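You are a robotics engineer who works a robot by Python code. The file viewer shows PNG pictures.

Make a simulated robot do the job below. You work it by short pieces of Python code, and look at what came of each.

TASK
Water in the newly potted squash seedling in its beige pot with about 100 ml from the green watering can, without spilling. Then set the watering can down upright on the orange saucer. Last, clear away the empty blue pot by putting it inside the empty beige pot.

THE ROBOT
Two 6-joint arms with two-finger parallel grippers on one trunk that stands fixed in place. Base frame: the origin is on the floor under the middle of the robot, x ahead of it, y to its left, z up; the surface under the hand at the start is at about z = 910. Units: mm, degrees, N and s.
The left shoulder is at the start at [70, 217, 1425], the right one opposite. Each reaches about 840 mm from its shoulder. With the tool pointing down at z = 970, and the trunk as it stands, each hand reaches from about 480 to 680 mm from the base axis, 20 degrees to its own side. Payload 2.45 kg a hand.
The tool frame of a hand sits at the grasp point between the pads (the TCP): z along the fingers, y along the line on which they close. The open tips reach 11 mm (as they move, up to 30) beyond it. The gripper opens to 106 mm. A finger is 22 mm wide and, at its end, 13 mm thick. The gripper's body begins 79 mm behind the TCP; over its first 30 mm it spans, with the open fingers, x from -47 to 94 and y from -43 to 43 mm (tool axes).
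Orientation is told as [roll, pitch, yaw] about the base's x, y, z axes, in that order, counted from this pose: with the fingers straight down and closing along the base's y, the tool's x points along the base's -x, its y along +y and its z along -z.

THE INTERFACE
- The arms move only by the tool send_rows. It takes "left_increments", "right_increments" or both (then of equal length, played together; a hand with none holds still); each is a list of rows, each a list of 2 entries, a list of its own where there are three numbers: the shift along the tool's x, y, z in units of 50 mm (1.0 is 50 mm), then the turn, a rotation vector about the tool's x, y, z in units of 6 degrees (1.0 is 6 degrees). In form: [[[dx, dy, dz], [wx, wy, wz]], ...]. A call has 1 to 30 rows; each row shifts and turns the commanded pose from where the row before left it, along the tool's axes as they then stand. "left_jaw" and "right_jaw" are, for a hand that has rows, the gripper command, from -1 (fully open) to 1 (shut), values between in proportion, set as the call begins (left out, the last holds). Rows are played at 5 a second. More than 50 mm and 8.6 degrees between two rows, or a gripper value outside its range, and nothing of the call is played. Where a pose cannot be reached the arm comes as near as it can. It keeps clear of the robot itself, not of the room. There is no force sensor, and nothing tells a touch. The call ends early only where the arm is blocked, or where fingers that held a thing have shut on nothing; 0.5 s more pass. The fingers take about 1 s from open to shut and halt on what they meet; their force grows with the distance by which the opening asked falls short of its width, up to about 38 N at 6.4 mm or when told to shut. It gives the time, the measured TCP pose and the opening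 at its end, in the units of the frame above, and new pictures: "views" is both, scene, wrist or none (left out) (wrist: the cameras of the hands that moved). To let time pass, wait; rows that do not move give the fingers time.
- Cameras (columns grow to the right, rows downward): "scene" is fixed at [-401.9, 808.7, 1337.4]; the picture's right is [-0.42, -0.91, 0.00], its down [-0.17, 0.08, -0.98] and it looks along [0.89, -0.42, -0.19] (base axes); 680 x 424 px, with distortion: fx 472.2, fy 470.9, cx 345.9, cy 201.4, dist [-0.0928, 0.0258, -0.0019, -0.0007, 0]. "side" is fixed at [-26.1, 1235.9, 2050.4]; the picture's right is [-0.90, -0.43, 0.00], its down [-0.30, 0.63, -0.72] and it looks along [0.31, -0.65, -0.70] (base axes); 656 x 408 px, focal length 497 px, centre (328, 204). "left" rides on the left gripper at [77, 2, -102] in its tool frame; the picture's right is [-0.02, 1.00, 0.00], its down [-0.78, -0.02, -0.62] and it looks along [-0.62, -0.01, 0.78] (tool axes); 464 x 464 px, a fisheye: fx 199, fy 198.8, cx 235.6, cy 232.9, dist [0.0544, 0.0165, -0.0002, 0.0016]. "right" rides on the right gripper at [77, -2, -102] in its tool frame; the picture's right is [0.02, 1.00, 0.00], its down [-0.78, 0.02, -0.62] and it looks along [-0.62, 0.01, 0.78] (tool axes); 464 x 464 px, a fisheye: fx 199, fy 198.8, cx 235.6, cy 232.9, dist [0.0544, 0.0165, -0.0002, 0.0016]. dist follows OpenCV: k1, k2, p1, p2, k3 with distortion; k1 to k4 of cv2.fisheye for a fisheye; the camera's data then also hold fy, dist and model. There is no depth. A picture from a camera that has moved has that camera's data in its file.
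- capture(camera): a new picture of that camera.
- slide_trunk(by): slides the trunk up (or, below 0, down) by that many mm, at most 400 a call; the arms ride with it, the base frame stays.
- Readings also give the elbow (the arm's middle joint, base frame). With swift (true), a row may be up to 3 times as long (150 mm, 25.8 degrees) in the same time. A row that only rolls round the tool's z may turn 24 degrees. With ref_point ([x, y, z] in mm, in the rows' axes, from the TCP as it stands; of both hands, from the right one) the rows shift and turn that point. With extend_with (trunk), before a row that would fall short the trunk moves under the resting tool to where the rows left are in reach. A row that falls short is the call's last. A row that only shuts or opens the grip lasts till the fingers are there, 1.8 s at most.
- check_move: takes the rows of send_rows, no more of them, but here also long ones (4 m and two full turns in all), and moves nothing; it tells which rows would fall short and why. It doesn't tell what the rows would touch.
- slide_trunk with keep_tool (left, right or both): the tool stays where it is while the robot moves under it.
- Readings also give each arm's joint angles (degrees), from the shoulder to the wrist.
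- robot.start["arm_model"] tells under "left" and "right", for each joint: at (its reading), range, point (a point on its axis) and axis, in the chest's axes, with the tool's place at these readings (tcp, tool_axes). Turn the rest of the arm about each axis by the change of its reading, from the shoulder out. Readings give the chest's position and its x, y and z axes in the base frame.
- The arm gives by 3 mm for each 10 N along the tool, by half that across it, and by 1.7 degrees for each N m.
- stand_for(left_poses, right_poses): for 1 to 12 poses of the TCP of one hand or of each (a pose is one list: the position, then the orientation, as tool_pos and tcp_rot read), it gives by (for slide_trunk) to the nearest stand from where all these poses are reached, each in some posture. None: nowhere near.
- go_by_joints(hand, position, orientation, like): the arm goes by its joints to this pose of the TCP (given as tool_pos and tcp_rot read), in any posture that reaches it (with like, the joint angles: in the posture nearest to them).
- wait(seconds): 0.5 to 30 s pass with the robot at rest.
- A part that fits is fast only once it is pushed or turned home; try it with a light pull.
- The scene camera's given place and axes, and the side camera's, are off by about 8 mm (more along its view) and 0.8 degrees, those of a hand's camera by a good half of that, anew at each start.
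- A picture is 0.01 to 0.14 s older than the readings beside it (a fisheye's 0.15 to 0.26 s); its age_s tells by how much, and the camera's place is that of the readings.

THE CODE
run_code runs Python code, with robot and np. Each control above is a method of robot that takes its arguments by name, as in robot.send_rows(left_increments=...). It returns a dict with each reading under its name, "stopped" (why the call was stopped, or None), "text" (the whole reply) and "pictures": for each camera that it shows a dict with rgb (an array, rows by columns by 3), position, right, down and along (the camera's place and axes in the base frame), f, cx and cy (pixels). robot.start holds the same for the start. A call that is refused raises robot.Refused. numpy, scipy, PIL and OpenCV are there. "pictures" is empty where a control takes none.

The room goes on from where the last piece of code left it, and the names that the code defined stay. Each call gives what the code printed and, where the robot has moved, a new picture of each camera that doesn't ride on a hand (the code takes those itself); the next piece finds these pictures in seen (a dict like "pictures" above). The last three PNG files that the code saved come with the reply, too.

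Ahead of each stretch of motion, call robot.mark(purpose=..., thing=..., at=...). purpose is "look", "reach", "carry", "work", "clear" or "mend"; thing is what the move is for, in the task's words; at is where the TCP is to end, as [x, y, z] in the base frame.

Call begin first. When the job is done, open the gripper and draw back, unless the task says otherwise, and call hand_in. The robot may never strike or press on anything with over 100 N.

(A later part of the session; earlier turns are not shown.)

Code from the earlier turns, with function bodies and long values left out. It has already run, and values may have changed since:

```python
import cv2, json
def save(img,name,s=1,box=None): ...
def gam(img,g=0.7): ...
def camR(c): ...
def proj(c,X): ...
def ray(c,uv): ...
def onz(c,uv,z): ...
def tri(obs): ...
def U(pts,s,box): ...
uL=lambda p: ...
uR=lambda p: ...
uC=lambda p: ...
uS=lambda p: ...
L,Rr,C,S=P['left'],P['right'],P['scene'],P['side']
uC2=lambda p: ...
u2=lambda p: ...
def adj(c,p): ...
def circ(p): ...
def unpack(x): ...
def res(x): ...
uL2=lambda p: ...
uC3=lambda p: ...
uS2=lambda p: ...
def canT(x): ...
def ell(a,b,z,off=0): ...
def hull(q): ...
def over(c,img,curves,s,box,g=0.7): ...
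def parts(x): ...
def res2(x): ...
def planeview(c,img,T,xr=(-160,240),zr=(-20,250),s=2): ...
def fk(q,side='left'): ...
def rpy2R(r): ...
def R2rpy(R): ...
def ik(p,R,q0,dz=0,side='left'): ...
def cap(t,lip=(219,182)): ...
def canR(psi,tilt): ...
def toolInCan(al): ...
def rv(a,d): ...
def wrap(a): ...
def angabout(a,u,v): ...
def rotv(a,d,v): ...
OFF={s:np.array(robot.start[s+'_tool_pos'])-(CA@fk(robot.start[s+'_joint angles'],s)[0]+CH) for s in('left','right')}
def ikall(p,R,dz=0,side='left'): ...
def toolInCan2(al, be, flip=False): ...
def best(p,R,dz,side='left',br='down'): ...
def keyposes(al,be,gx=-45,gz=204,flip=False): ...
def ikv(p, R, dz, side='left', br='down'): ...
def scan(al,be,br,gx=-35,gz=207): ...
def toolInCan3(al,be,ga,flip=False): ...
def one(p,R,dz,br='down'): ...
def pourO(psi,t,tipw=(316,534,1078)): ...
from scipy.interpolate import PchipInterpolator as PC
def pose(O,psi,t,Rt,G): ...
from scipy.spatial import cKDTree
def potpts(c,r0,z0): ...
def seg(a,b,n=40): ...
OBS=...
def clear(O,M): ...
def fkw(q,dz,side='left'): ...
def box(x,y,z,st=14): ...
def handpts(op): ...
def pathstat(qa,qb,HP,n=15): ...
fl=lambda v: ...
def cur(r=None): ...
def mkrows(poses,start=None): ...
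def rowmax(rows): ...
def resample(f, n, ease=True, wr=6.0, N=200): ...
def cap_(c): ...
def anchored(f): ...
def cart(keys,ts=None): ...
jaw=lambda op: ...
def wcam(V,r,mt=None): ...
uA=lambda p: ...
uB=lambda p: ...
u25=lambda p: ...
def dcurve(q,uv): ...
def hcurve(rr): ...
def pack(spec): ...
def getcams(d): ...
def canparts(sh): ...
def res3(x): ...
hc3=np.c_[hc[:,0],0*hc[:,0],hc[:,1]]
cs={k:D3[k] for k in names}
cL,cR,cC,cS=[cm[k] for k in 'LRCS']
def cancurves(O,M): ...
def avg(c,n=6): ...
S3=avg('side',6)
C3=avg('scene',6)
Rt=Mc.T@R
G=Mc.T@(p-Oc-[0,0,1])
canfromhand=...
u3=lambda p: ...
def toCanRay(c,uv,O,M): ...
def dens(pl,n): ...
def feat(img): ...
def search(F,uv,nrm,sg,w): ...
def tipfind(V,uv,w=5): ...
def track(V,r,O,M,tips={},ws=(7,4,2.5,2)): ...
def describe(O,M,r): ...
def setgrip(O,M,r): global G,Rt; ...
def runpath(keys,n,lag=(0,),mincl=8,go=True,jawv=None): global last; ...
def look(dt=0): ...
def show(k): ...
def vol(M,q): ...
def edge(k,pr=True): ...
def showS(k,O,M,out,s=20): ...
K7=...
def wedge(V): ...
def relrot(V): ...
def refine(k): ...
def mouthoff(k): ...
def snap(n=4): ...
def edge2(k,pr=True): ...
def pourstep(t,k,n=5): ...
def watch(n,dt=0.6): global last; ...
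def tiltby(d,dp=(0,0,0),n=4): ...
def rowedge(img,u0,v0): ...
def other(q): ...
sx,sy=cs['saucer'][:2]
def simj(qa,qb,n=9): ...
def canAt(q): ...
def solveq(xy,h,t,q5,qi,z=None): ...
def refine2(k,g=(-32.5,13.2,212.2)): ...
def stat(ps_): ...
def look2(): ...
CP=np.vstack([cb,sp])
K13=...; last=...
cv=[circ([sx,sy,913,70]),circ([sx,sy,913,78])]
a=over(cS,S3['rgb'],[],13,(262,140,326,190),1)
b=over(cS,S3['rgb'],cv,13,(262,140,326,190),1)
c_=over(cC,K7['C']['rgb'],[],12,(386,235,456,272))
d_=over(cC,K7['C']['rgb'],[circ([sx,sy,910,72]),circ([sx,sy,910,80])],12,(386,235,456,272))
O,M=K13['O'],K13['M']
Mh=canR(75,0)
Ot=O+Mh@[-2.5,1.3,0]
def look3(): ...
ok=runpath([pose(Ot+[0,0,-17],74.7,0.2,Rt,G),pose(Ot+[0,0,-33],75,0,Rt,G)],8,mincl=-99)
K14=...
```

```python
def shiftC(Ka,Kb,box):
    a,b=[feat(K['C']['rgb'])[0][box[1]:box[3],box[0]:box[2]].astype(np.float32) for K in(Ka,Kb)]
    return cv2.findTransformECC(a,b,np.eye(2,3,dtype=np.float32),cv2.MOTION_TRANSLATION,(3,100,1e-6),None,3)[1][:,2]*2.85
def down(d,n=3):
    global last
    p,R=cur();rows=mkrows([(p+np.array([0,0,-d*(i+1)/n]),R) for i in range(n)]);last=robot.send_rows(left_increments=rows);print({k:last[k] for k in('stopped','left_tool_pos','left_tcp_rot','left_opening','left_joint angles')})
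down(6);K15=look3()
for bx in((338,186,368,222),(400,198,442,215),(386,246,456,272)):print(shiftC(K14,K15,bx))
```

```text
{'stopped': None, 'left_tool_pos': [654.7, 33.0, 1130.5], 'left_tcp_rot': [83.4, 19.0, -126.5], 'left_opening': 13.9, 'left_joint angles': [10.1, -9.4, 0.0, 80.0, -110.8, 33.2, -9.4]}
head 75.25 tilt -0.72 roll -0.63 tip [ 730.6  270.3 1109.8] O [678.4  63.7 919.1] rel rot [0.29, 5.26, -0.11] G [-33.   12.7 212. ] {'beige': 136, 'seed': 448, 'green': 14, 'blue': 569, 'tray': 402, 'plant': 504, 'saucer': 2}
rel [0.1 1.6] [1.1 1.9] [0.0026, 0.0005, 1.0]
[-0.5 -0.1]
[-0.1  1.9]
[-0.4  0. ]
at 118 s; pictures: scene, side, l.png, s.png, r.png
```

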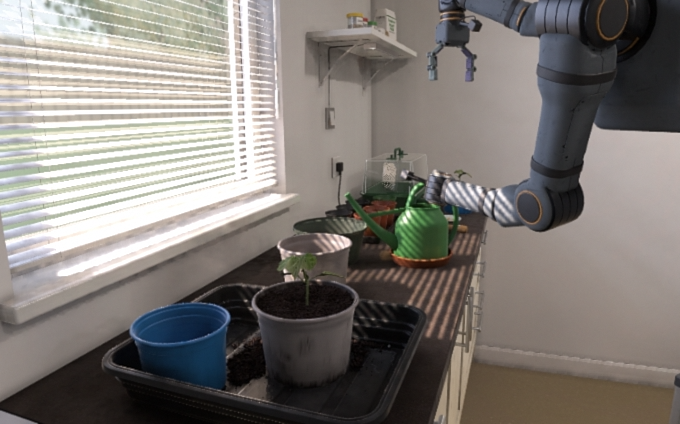

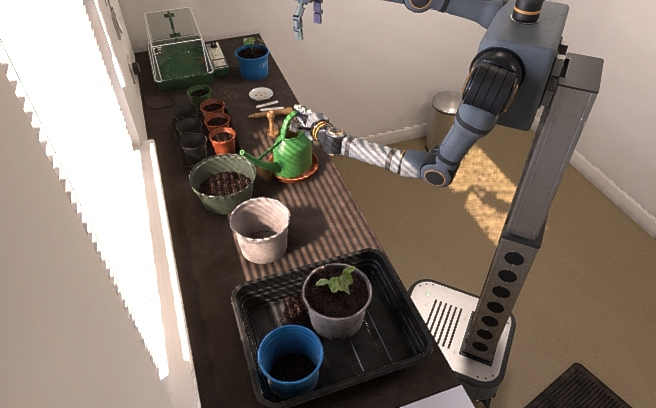

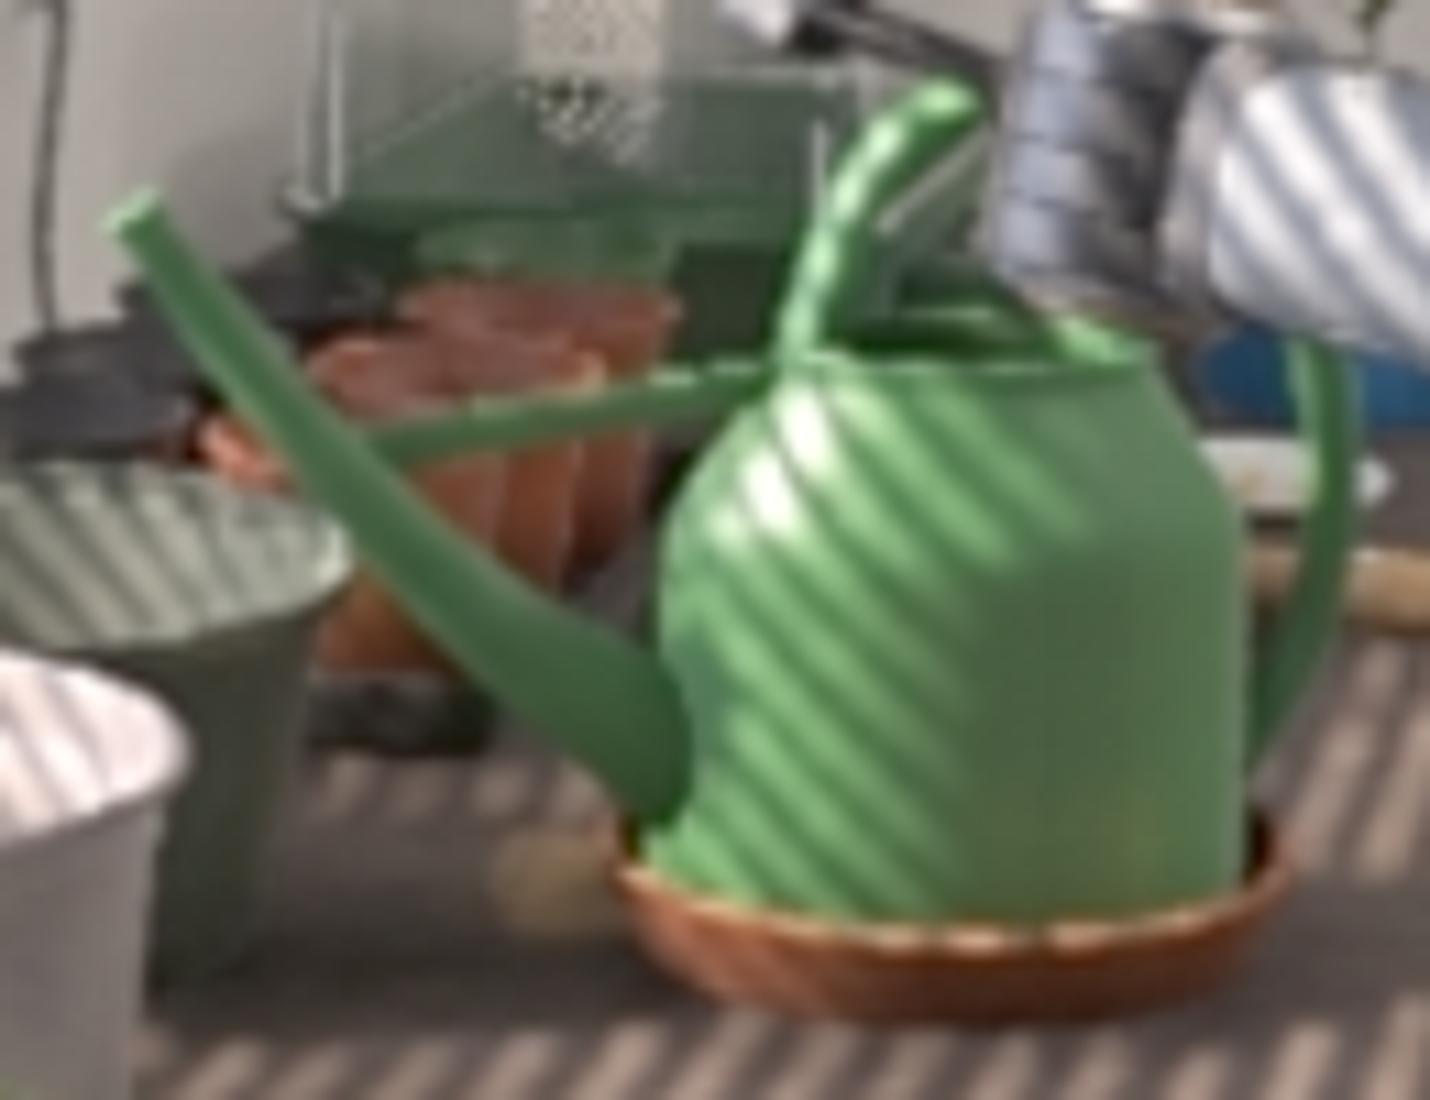

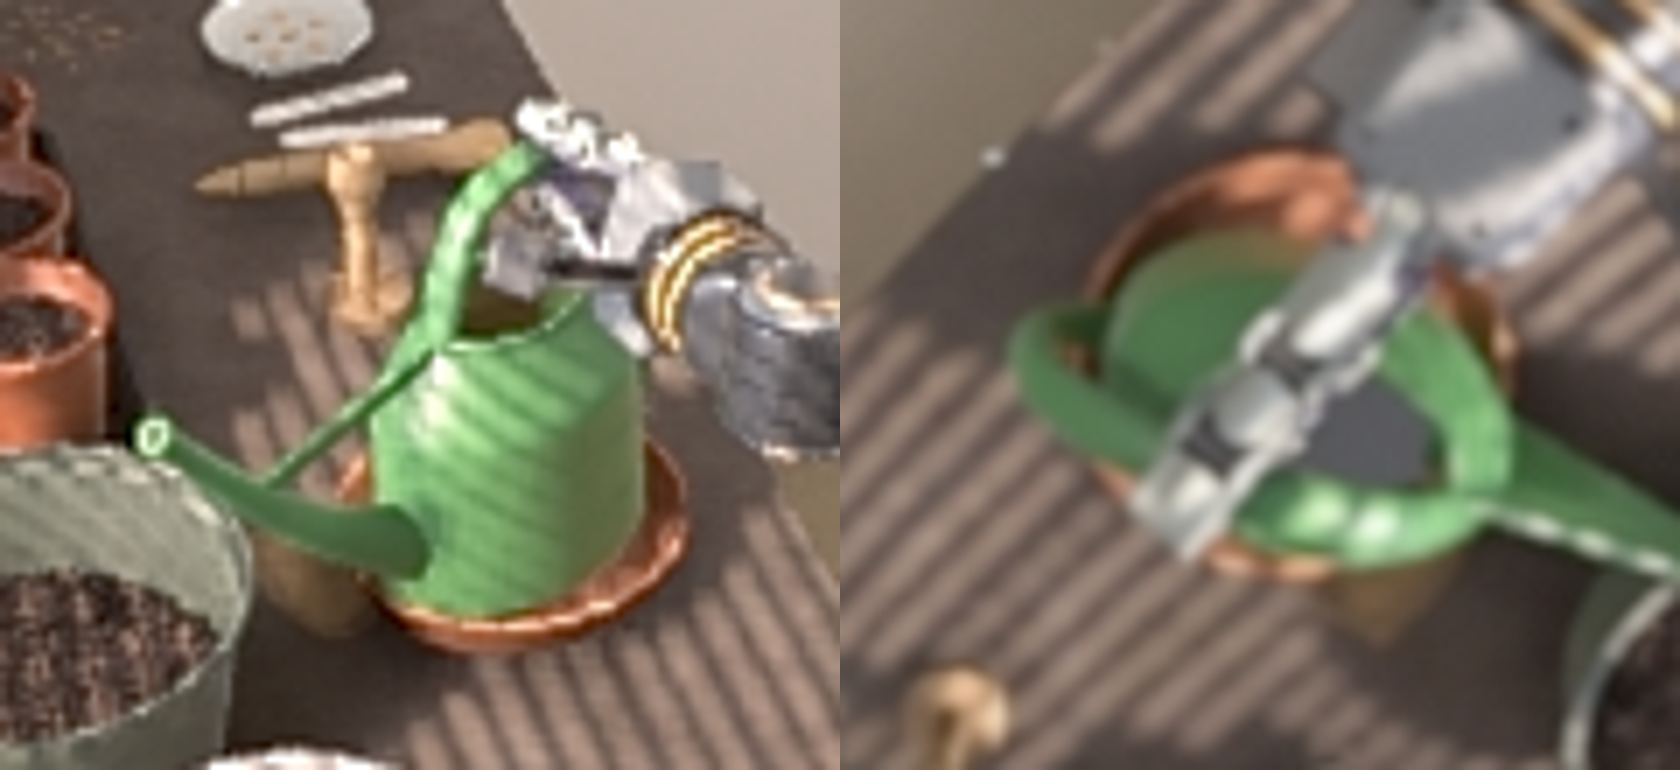

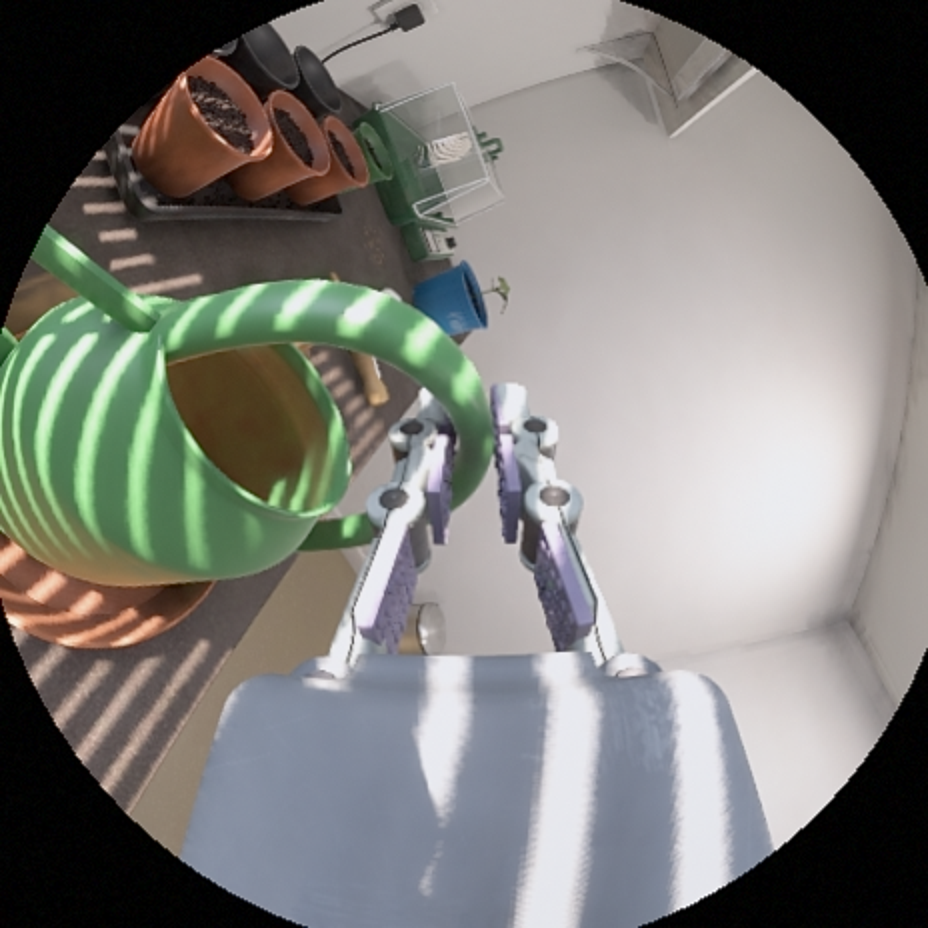

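```python
p,R=cur();robot.mark(purpose='clear',thing='green watering can',at=fl(p-R[:,2]*70))
rows=mkrows([(p+np.array([0,0,z]),R) for z in(1.5,3,3.5,3.5)])
last=robot.send_rows(left_increments=rows,left_jaw=jaw(42));print({k:last[k] for k in('stopped','left_tool_pos','left_tcp_rot','left_opening','left_joint angles')})
last=robot.wait(seconds=1.0)
K16=look3()
for bx in((338,186,368,222),(400,198,442,215),(386,246,456,272)):print(shiftC(K15,K16,bx))
```

```text
{'stopped': None, 'left_tool_pos': [655.7, 31.2, 1129.3], 'left_tcp_rot': [83.4, 18.4, -126.4], 'left_opening': 42.0, 'left_joint angles': [10.2, -9.5, 0.0, 80.0, -111.0, 33.2, -8.7]}
head 75.19 tilt -0.88 roll -0.28 tip [ 729.4  270.8 1109.7] O [676.   65.  918.4] rel rot [0.41, 4.54, -0.29] G [-34.4   9.4 211.1] {'beige': 135, 'seed': 446, 'green': 14, 'blue': 568, 'tray': 401, 'plant': 503, 'saucer': 1}
rel [3.  2.2] [1.1 1.9] [0.0036, 0.0004, 1.0]
[ 0.4 -0. ]
[-0.2  0.4]
[-0. -0.]
at 122 s; pictures: scene, side, l.png, s.png, r.png
```

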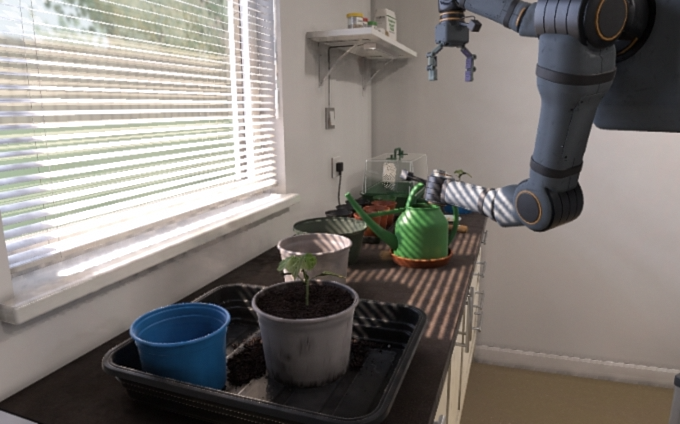

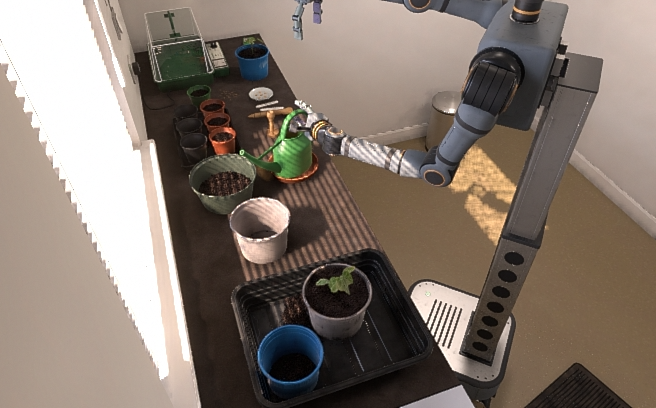

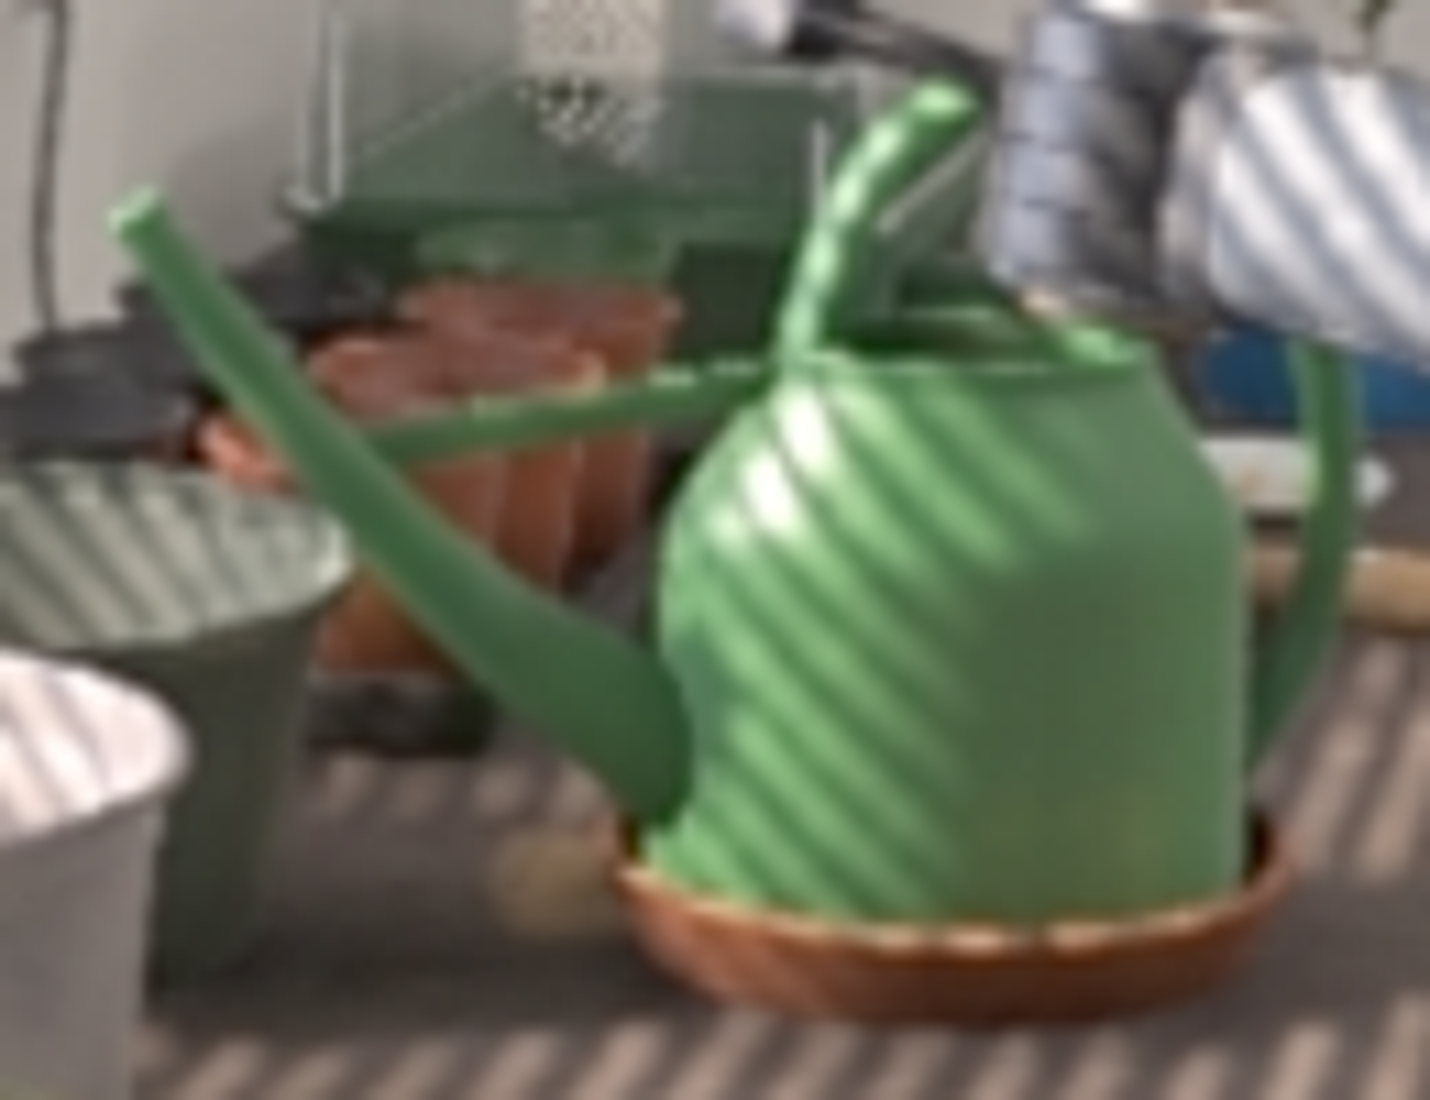

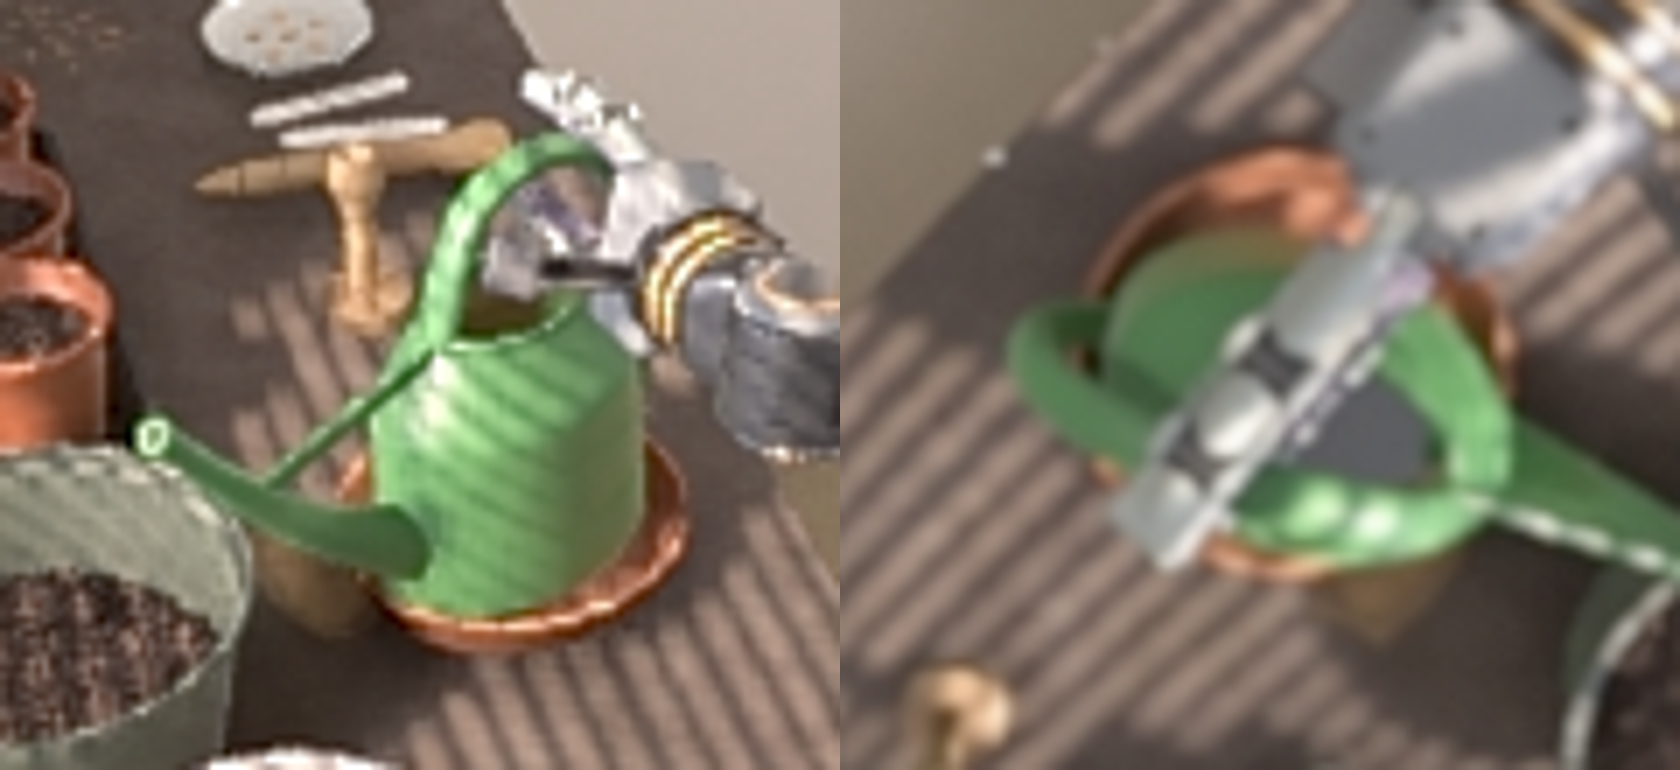

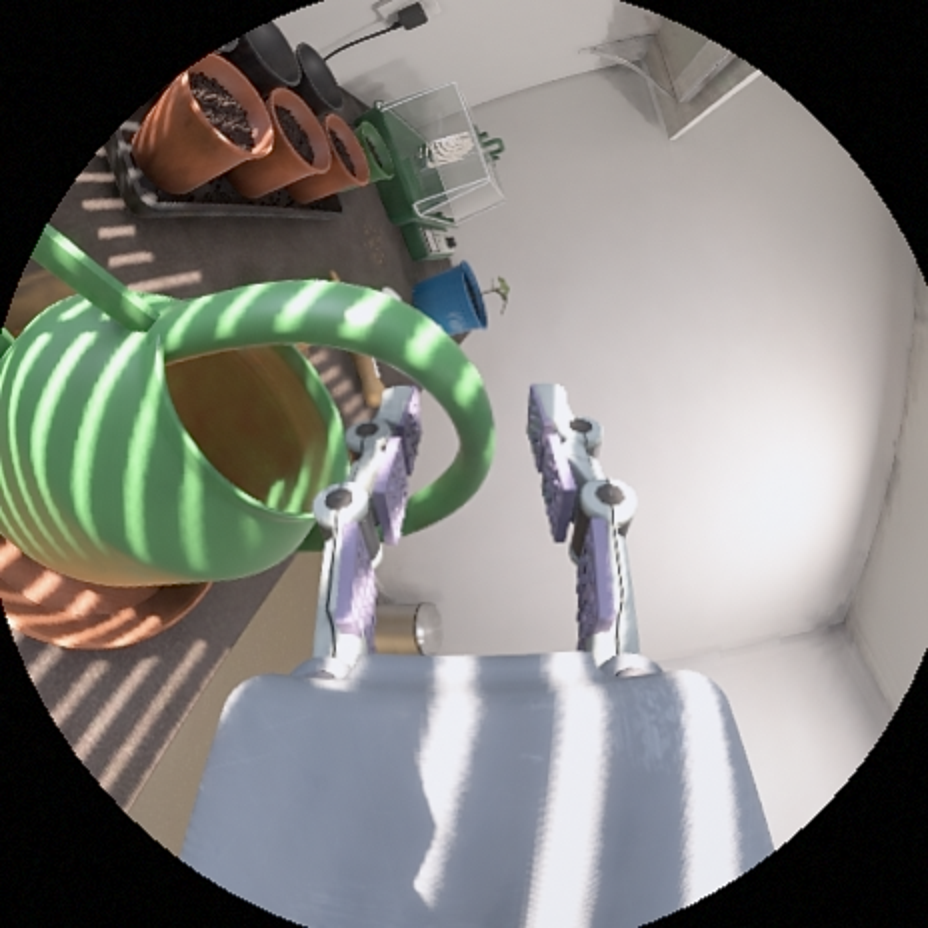

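```python
def toolplane(V,r,x=11,s=6):
    p,R=cur(r);c=wcam(V,r);ys=np.arange(-100,100,1/s);zs=np.arange(40,-90,-1/s);Y,Z=np.meshgrid(ys,zs)
    uv=proj(c,p+np.stack([0*Y.ravel()+x,Y.ravel(),Z.ravel()],1)@R.T).astype(np.float32)
    im=cv2.remap(gam(V['rgb']).astype(np.uint8),uv[:,0].reshape(Y.shape),uv[:,1].reshape(Y.shape),cv2.INTER_CUBIC)
    for y in range(-80,100,20): im[:,int((y+100)*s)]=(255,255,0) if y==0 else (255,60,60)
    for z in range(-80,40,20): im[int((40-z)*s),:]=(255,255,0) if z==0 else (255,60,60)
    return im
save(toolplane(L,robot.start),'l.png')
cv=[circ(cs['blue']),circ([*cs['blue'][:2],913,58])]
save(np.hstack([over(cL,L['rgb'],cv,8,(320,90,400,175),.55),over(cS,S3['rgb'],cv,8,(248,318,333,403),.55)]),'s.png')
save(over(cC,C3['rgb'],cv,9,(115,290,245,410),.55),'r.png')
print('sill',tri([(cC,(298,197)),(cS,(154,141))]),onz(cC,[(298,197),(150,262),(16,308)],1075),onz(cS,[(154,141),(172,260),(190,360)],1075))
```

```text
sill (array([1079.3,  286.6, 1046.7]), [array([ 0.7, -0.5]), array([-0.4,  0.8])]) [[ 926.7  342.4 1075. ]
 [ 455.   787.  1075. ]
 [ 317.1  971.3 1075. ]] [[1049.5  309.7 1075. ]
 [ 681.   684.6 1075. ]
 [ 472.3  888.8 1075. ]]
at 122 s; pictures: l.png, s.png, r.png
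```

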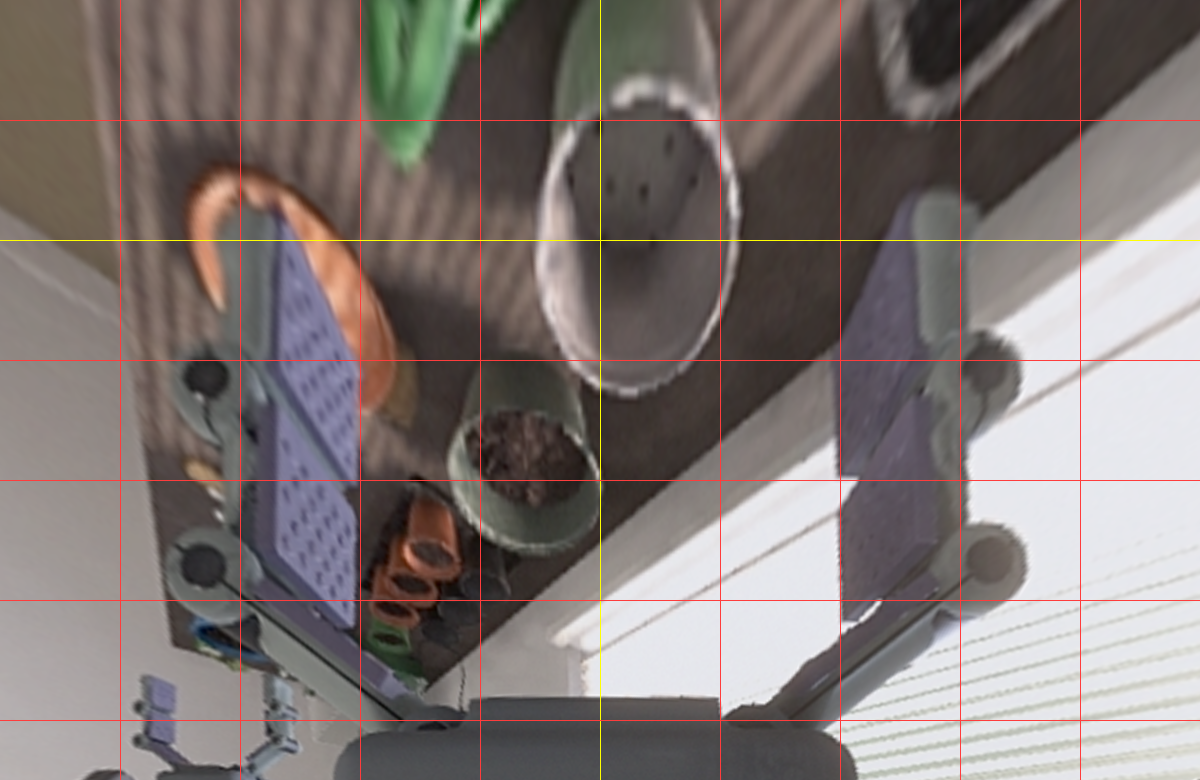

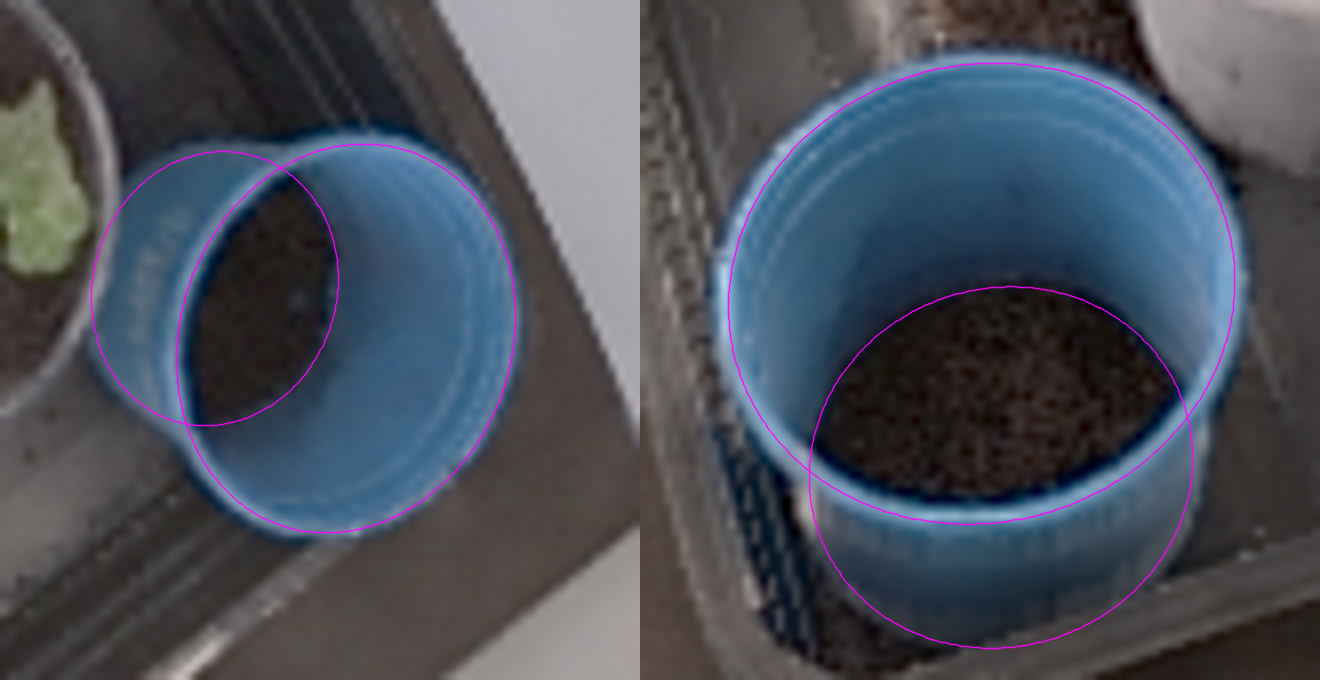

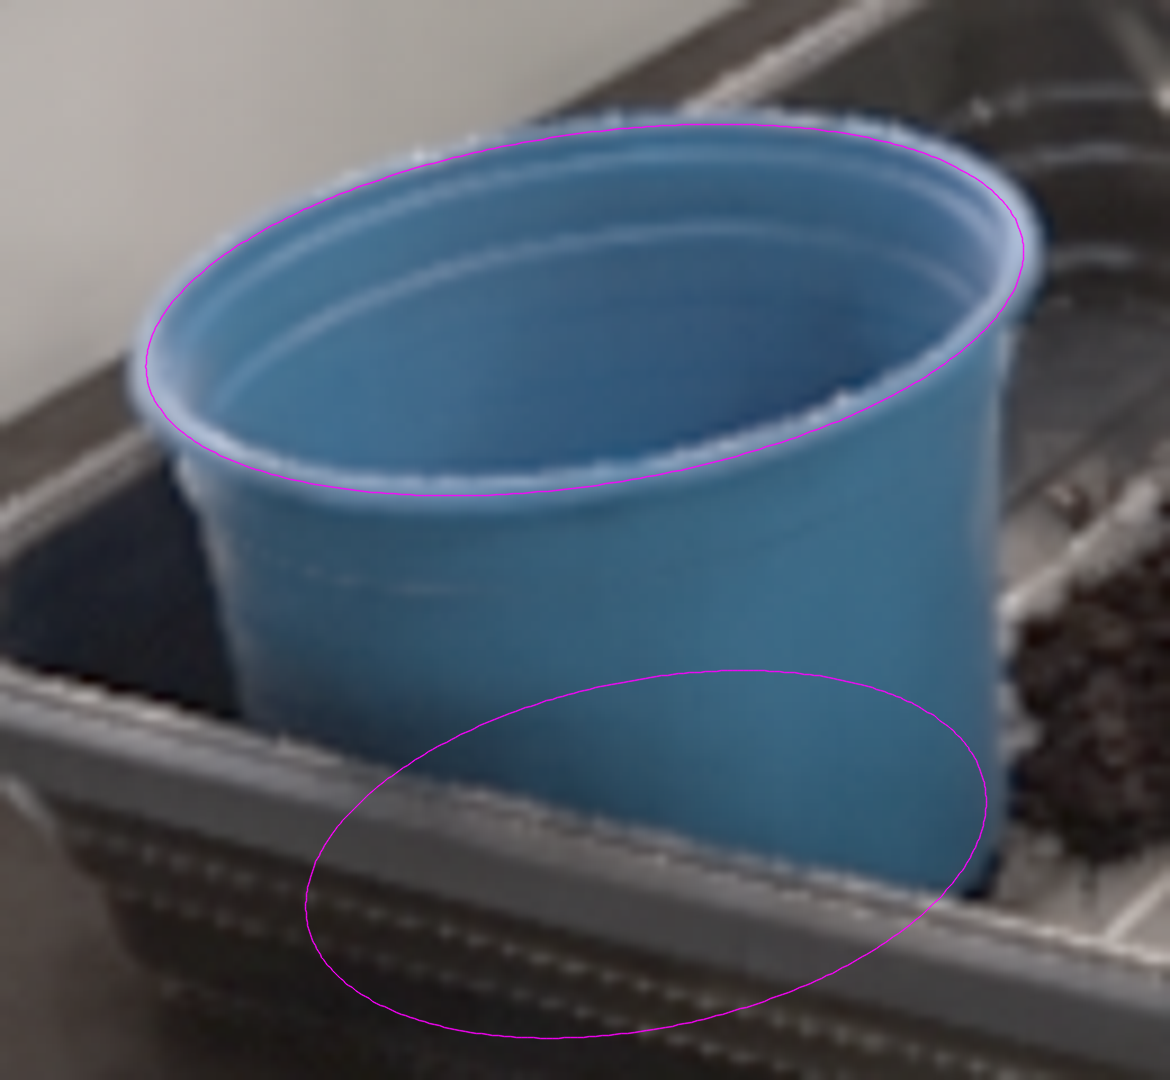

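```python
bx,by=cs['blue'][:2];ex,ey=cs['beige'][:2]
def Rpot(hd,lam,sgn):
    # fingers lean toward heading hd by lam; camera on the far (sgn=1) or near (-1) side
    R=canR(hd,0)@toolInCan(lam);return R if sgn>0 else R@np.diag([-1,-1,1])
hds=np.arange(-90,181,15)
print(hds)
for dz in(42,-40,-100):
  for lam in(0,10,15,20):
    for nm,p in(('b',[bx,by,975]),('b+',[bx,by,1075]),('m',[450,610,1120]),('e+',[ex,ey,1120]),('e',[ex,ey,975])):
        mg,q=ikv(np.tile(p,(len(hds),1)).astype(float),np.array([Rpot(h,lam,1) for h in hds]),np.full(len(hds),dz));print(dz,lam,nm.ljust(2),' '.join('%3d'%m if m>-99 else '  .' for m in (mg if lam else mg[:1])), q[mg.argmax()] )
```

```text
[-90 -75 -60 -45 -30 -15   0  15  30  45  60  75  90 105 120 135 150 165 180]
42 0 b    . [ 29.2  60.1   0.   10.9  53.4 -70.4  25.4]
42 0 b+  11 [  13.4   67.6    0.    34.1   66.   -79.8 -156.1]
42 0 m   16 [  21.    57.     0.    63.8   51.9  -95.6 -156.9]
42 0 e+  10 [  42.1   25.3    0.    60.1   19.1 -104.3 -132.7]
42 0 e    8 [ 46.2  20.3   0.   28.5  14.3 -77.   71.7]
42 10 b    .   .   .   .   .   .   .   .   5   8  10   9   8   4   .   .   .   .   . [   8.5   58.9    0.    30.9   63.6  -58.9 -171.3]
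42 10 b+   .   .   .   .   8   8   6   4   .   .   .   2   5   7   9  11  12   7   . [ 18.6  64.2   0.   35.9  49.8 -83.8 -76.2]
42 10 m   15  16  15  13  12  11  10  10  10  11  13  14  16  17  15  12  11  10   9 [ 18.8  55.1   0.   70.5  41.4 -96.7 -92.2]
42 10 e+  11  12  14  15  16  17  17  16  15  14  13  11  10   9   8   8   8   8   8 [ 32.5  29.5   0.   73.1  27.4 -97.6 171.7]
42 10 e    .   2   9  13  16  18  19  20  20  19  18  16  13   9   0   .   .   .   . [  31.1   22.2    0.    51.7   18.7  -75.1 -178.6]
42 15 b    .   .   .   .   .   .   .   6  11  13  14  14  14  11   5   .   .   .   . [  -1.8   60.5    0.    42.6   61.   -54.9 -144.4]
42 15 b+   .   .   .   .   4   7   3   .   .   .   .   .   .   6   9  12  12   1   . [ 22.1  61.9   0.   35.4  41.  -85.8 -75. ]
42 15 m   13  16  14  12  10   8   6   5   6   8  11  13  16  17  13  10   8   7   7 [ 18.2  53.4   0.   73.1  35.2 -97.8 -90.7]
42 15 e+  11  13  16  18  20  22  22  21  19  17  14  12  10   9   8   8   8  10   6 [ 29.   33.1   0.   75.8  35.8 -93.  157.9]
42 15 e    .   .   9  15  18  21  23  23  23  22  21  18  14   8   .   .   .   .   . [  25.9   23.1    0.    58.6   19.8  -71.7 -176.7]
42 20 b    .   .   .   .   .   .   .  10  13  12  12  13  15  15   9   .   .   .   . [  -3.1   59.5    0.    47.5   49.9  -56.1 -120.2]
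42 20 b+   .   .   .   .   .   7   .   .   .   .   .   .   .   4   9  12  11   .   . [ 10.5  64.2   0.   47.2  43.7 -83.8 -80.6]
42 20 m    9  15  14  11   8   3   .   .   .   3   9  13  16  16  11   8   6   6   8 [ 11.1  56.5   0.   80.4  35.5 -92.6 -99.5]
42 20 e+  12  15  18  22  25  27  27  25  23  19  16  14  11   9   8   8   8   .   . [ 23.4  34.4   0.   82.9  34.3 -87.5 176. ]
42 20 e    .   .   8  15  20  23  25  26  26  25  23  20  15   7   .   .   .   .   . [  21.3   23.8    0.    64.1   20.3  -67.4 -174.8]
-40 0 b    8 [ 18.9  64.6   0.   28.6  60.7 -78.4  35.9]
-40 0 b+   2 [ -11.    85.3    0.    47.    94.2  -78.7 -148.9]
-40 0 m   10 [  25.7   62.5    0.    68.9   55.8 -104.7  -19.3]
-40 0 e+   0 [  47.8   26.8    0.    65.4   19.6 -115.  -132. ]
-40 0 e   20 [ 40.7  23.4   0.   51.7  17.6 -94.6  75.7]
-40 10 b    .   .   .   .   3  10   8   7   6   5   5   6   8   9  11  12   9   0   . [ 12.9  64.2   0.   38.9  53.2 -79.1 -88.6]
-40 10 b+   .   2   8   5   .   .   .   .   .   .   .   .   .   .   .   2   6   9  10 [ 28.3  68.6   0.   35.6  47.5 -97.3 -49.8]
-40 10 m    6   9  12  10   8   5   3   2   3   6   8  10  12   8   5   2   1   0   0 [  19.4   64.2    0.    78.1   51.  -101.8 -103.3]
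-40 10 e+   0   2   3   5   6   6   6   5   4   3   2   1   0  -1  -2  -2  -2  -2  -2 [  39.5   32.5    0.    76.2   32.  -108.3  158.3]
-40 10 e   15  18  21  23  25  26  26  26  25  24  22  21  20  19  18  15  12   9   7 [ 30.2  27.    0.   66.   25.2 -88.6 169.3]
-40 15 b    .   .   .   .   .  10   7   3   .   .   .   .   5   8  11  13   9   .   . [ 12.6  63.1   0.   41.7  47.1 -80.4 -85. ]
-40 15 b+   .   .   .   7   .   .   .   .   .   .   .   .   .   .   .   4   8  11   7 [ 27.1  67.4   0.   39.2  42.1 -98.5 -61.9]
-40 15 m    4   9  11   8   3   .   .   .   .   .   3   9  12   7   3   0  -1  -3  -3 [  16.9   64.5    0.    82.    47.4 -101.  -100.6]
-40 15 e+   1   3   6   8  10  11  11  10   8   6   3   1   0  -1  -2  -2  -3  -2  -1 [  35.3   35.8    0.    80.7   38.1 -103.5  160.8]
-40 15 e   12  17  20  24  26  28  30  30  28  26  24  22  20  19  16  12   4   .   . [ 25.5  28.9   0.   71.5  28.5 -84.2 171.1]
-40 20 b    .   .   .   .   .   9   5   .   .   .   .   .   1   8  11  14   8   .   . [ 13.3  61.5   0.   43.5  40.2 -81.9 -82.1]
-40 20 b+   .   .   .   .   .   .   .   .   .   .   .   .   .   .   .   5  10  11   . [  35.1   63.4    0.    34.8   29.1 -100.6  -64.2]
-40 20 m    2   7  11   6   .   .   .   .   .   .   .   7  12   6   1  -1  -3  -4  -4 [  14.9   64.2    0.    85.5   42.9 -100.7  -98.4]
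-40 20 e+   1   5   9  12  15  17  16  14  11   8   5   3   0  -1  -2  -2  -2   0   . [ 30.8  39.3   0.   84.7  43.9 -97.6 163.2]
-40 20 e    6  15  20  24  28  28  29  30  32  29  26  23  21  19  14   6   .   .   . [  22.1   25.5    0.    77.7   15.7  -82.7 -155.6]
-100 0 b    7 [   3.2   75.1    0.    42.3   77.5  -81.2 -151.4]
-100 0 b+   . [ -7.5  90.    0.   50.5  94.8 -84.2  50.3]
-100 0 m    2 [  33.7   63.3    0.    69.5   53.8 -112.9  -19.9]
-100 0 e+  -6 [  54.1   27.     0.    66.1   18.3 -121.8 -132.6]
-100 0 e   11 [  42.    25.2    0.    59.8   19.  -103.8 -132.8]
-100 10 b    .   .   .   9   6   1   .   .   .   .   .   .   .   .   4   7   9  11   8 [ 21.8  67.    0.   37.   50.1 -90.8 -62.3]
-100 10 b+   4   8   5   .   .   .   .   .   .   .   .   .   .   .   .   .   1   6   8 [  30.    73.     0.    40.6   49.1 -104.4  -48.6]
-100 10 m   -1   1   6   9   7   4   .   .   .   4   7  10   5   0  -2  -4  -6  -7  -8 [  22.5   69.9    0.    80.9   57.3 -104.8 -116.9]
-100 10 e+  -5  -4  -3  -1  -1   0   0  -1  -2  -3  -4  -5  -6  -7  -8  -9  -9  -9  -9 [  46.2   32.8    0.    76.9   31.6 -115.6  158.6]
-100 10 e   11  13  14  16  17  17  17  17  16  15  13  12  11  10   9   8   8   8   9 [ 32.4  29.4   0.   72.8  27.3 -97.2 171.6]
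-100 15 b    .   .   .   .   6   .   .   .   .   .   .   .   .   .   3   8  11  10   . [ 16.3  67.5   0.   43.7  48.5 -90.6 -71.6]
-100 15 b+   .   .   3   2   .   .   .   .   .   .   .   .   .   .   .   .   5   9   7 [  29.1   71.8    0.    43.9   43.7 -105.6  -61.5]
-100 15 m   -3   1   8   7   .   .   .   .   .   .   .   7   6   0  -4  -7  -9 -10 -10 [  31.3   68.3    0.    62.3   72.4 -106.9   97.7]
-100 15 e+  -5  -3   0   1   3   3   3   2   0  -1  -3  -4  -6  -7  -8  -9  -9  -8  -8 [  42.1   36.3    0.    81.6   38.2 -111.   161.6]
-100 15 e   12  14  16  19  21  22  22  21  19  17  15  13  11   9   8   8   9   9   5 [ 27.8  31.8   0.   78.1  30.9 -92.6 173.7]
-100 20 b    .   .   .   .   7   .   .   .   .   .   .   .   .   .   3   9  12   7   . [ 20.6  64.5   0.   42.9  38.9 -93.1 -71.5]
-100 20 b+   .   .   .   5   .   .   .   .   .   .   .   .   .   .   .   .   7   6   5 [  19.    74.6    0.    52.1   47.6 -103.5  -69.7]
-100 20 m   -4   0   9   4   .   .   .   .   .   .   .   5   6   0  -5  -8 -10 -11 -11 [  31.    69.2    0.    59.3   77.6 -105.6   96. ]
-100 20 e+  -4  -1   2   5   8   9   9   6   4   1  -1  -3  -5  -7  -8  -8  -8  -6  -2 [  37.7   40.1    0.    85.8   44.6 -105.3  164.4]
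-100 20 e   12  15  19  23  26  27  27  26  23  20  17  14  11  10   8   9   7   .   . [ 23.2  34.2   0.   82.7  34.2 -87.2 175.9]
at 122 s; pictures: none, as the robot has not moved
```

```python
qn=np.array(last['left_joint angles']);OFF['left']=OFF['left']+cur()[0]-fkw(qn,42)[0];print(OFF['left'])
Of,Mf=K16['O'],K16['M'];canw=Of+np.vstack([CP,hc3,seg([50,0,142],[165,0,122])])@Mf.T
KDall=cKDTree(np.vstack([canw]+list(OBS.values())));KDh=cKDTree(Of+hc3@Mf.T)
for h in(60,90,120,150,180):print(h,one([bx,by,1075],Rpot(h,0,1),42),one([ex,ey,1120],Rpot(h,0,1),42)[1],one([ex,ey,971],Rpot(h,0,1),42)[1])
p,R=cur();back=-R[:,2].copy();back[2]=0.12;pr=p+back*70;qr=other(one(pr,R,42)[1]);print(qr)
Rb=Rpot(120,0,1);qb=one([bx,by,1075],Rb,42)[1];qb2=one([bx+45,by-35,1135],Rb,42)[1];print(qb2)
qmid=np.array([2,30,0,88,-35,-25,-55.])
jp=PC([0,.14,.5,.87,1],[qn,qr,qmid,qb2,qb]);f=lambda s:fkw(jp(s),42)[:2]
ps_=resample(f,30);rows=mkrows(ps_);print(rowmax(rows),robot.check_move(left_increments=rows)['text']);HP=handpts(44)
for p,R in ps_:print(p,R[:,2].round(2).tolist(),R[:,0].round(2).tolist(),round(KDall.query(p+HP@R.T)[0].min()-8))
```

```text
[ 4.1  0.  -3.1]
60 (np.float64(10.793837132123617), array([  15.3,   67.2,    0. ,   32.5,   64.5,  -80. , -172.2])) [  42.1   25.6    0.    60.1   19.4 -104.3 -132.9] [  47.    20.4    0.    26.5   14.2  -75.7 -138.9]
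90 (np.float64(10.79077673744984), array([  15.3,   67.2,    0. ,   32.5,   64.5,  -80. , -142.2])) [  42.1   25.6    0.    60.1   19.4 -104.3 -102.9] [  47.    20.4    0.    26.5   14.2  -75.8 -108.9]
120 (np.float64(10.791884242039409), array([  15.3,   67.2,    0. ,   32.5,   64.5,  -80. , -112.2])) [  42.1   25.6    0.    60.1   19.4 -104.3  -72.9] [ 47.   20.4   0.   26.5  14.2 -75.8 -78.9]
150 (np.float64(10.796862931180662), array([ 15.3,  67.2,   0. ,  32.5,  64.6, -80. , -82.2])) [  42.1   25.6    0.    60.1   19.4 -104.3  -42.9] [ 47.   20.5   0.   26.5  14.2 -75.8 -48.8]
180 (np.float64(10.804378913379608), array([ 15.3,  67.2,   0. ,  32.5,  64.6, -80. , -52.2])) [  42.1   25.6    0.    60.1   19.4 -104.3  -12.9] [ 47.   20.5   0.   26.5  14.2 -75.8 -18.8]
[  -1.4   -4.6    0.    95.7 -111.3   36.3   -2.5]
[  7.5  73.8   0.   50.4  72.7 -85.7 -97.9]
(np.float64(46.4), np.float64(7.4)) left hand would fall short: row 10, 29, 30 (row 10: the arm can't take that pose from this posture; short by 32.0 mm and 5.0 degrees; another posture of the arm reaches the last pose; with extend_with the robot looks for a place from which the rows are in reach)
[ 644.    35.3 1131. ] [0.82, -0.57, -0.1] [0.57, 0.77, 0.3] 8
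[ 616.9   50.2 1136.5] [0.82, -0.57, -0.1] [0.57, 0.77, 0.29] 19
[ 601.1   83.9 1136.2] [0.83, -0.55, -0.11] [0.55, 0.76, 0.34] 29
[ 612.1  119.  1144.3] [0.88, -0.48, -0.07] [0.46, 0.79, 0.4] 38
[ 622.5  153.5 1154. ] [0.92, -0.4, -0.02] [0.37, 0.82, 0.43] 57
[ 631.4  189.2 1162.2] [0.95, -0.31, 0.02] [0.27, 0.85, 0.45] 80
[ 638.5  226.  1168.2] [0.98, -0.22, 0.04] [0.17, 0.87, 0.47] 63
[ 643.6  263.7 1171.5] [0.99, -0.12, 0.05] [0.08, 0.88, 0.48] 54
[ 646.6  301.8 1172.1] [1.0, -0.02, 0.04] [-0.01, 0.88, 0.48] 63
[ 647.4  339.8 1170. ] [1.0, 0.08, 0.02] [-0.08, 0.87, 0.49] 71
[ 645.8  377.2 1165.4] [0.98, 0.18, -0.02] [-0.15, 0.85, 0.5] 65
[ 642.   413.8 1158.9] [0.96, 0.27, -0.07] [-0.2, 0.84, 0.51] 65
[ 635.9  449.2 1150.9] [0.93, 0.35, -0.13] [-0.24, 0.82, 0.52] 66
[ 627.4  483.6 1141.9] [0.88, 0.42, -0.2] [-0.27, 0.81, 0.52] 56
[ 616.3  515.9 1131.2] [0.83, 0.48, -0.28] [-0.29, 0.8, 0.52] 44
[ 602.8  545.9 1119.7] [0.77, 0.52, -0.36] [-0.3, 0.8, 0.52] 46
[ 586.8  573.5 1108.3] [0.7, 0.56, -0.44] [-0.32, 0.8, 0.5] 48
[ 568.6  598.7 1097.8] [0.63, 0.57, -0.53] [-0.33, 0.81, 0.49] 58
[ 548.3  621.2 1088.8] [0.54, 0.58, -0.61] [-0.34, 0.82, 0.47] 47
[ 526.2  641.  1081.9] [0.45, 0.56, -0.69] [-0.35, 0.83, 0.44] 47
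[ 502.7  657.7 1077.8] [0.36, 0.53, -0.77] [-0.37, 0.84, 0.41] 63
[ 478.2  671.4 1077. ] [0.27, 0.48, -0.83] [-0.38, 0.85, 0.37] 79
[ 453.5  681.9 1080.3] [0.18, 0.41, -0.89] [-0.4, 0.86, 0.32] 56
[ 429.1  689.7 1088.2] [0.11, 0.33, -0.94] [-0.43, 0.87, 0.25] 42
[ 405.7  695.4 1101. ] [0.05, 0.22, -0.97] [-0.45, 0.87, 0.18] 44
[ 383.   701.3 1118.3] [0.01, 0.11, -0.99] [-0.48, 0.87, 0.09] 61
[ 355.7  716.3 1135.1] [0.0, 0.01, -1.0] [-0.5, 0.87, 0.0] 79
[ 324.9  744.6 1115.1] [0.01, -0.02, -1.0] [-0.51, 0.86, -0.02] 62
[ 311.2  753.5 1087.7] [0.01, -0.01, -1.0] [-0.5, 0.86, -0.01] 44
[ 305.6  755.8 1075. ] [0.0, 0.0, -1.0] [-0.5, 0.87, 0.0] 39
at 126 s; pictures: scene, side
```

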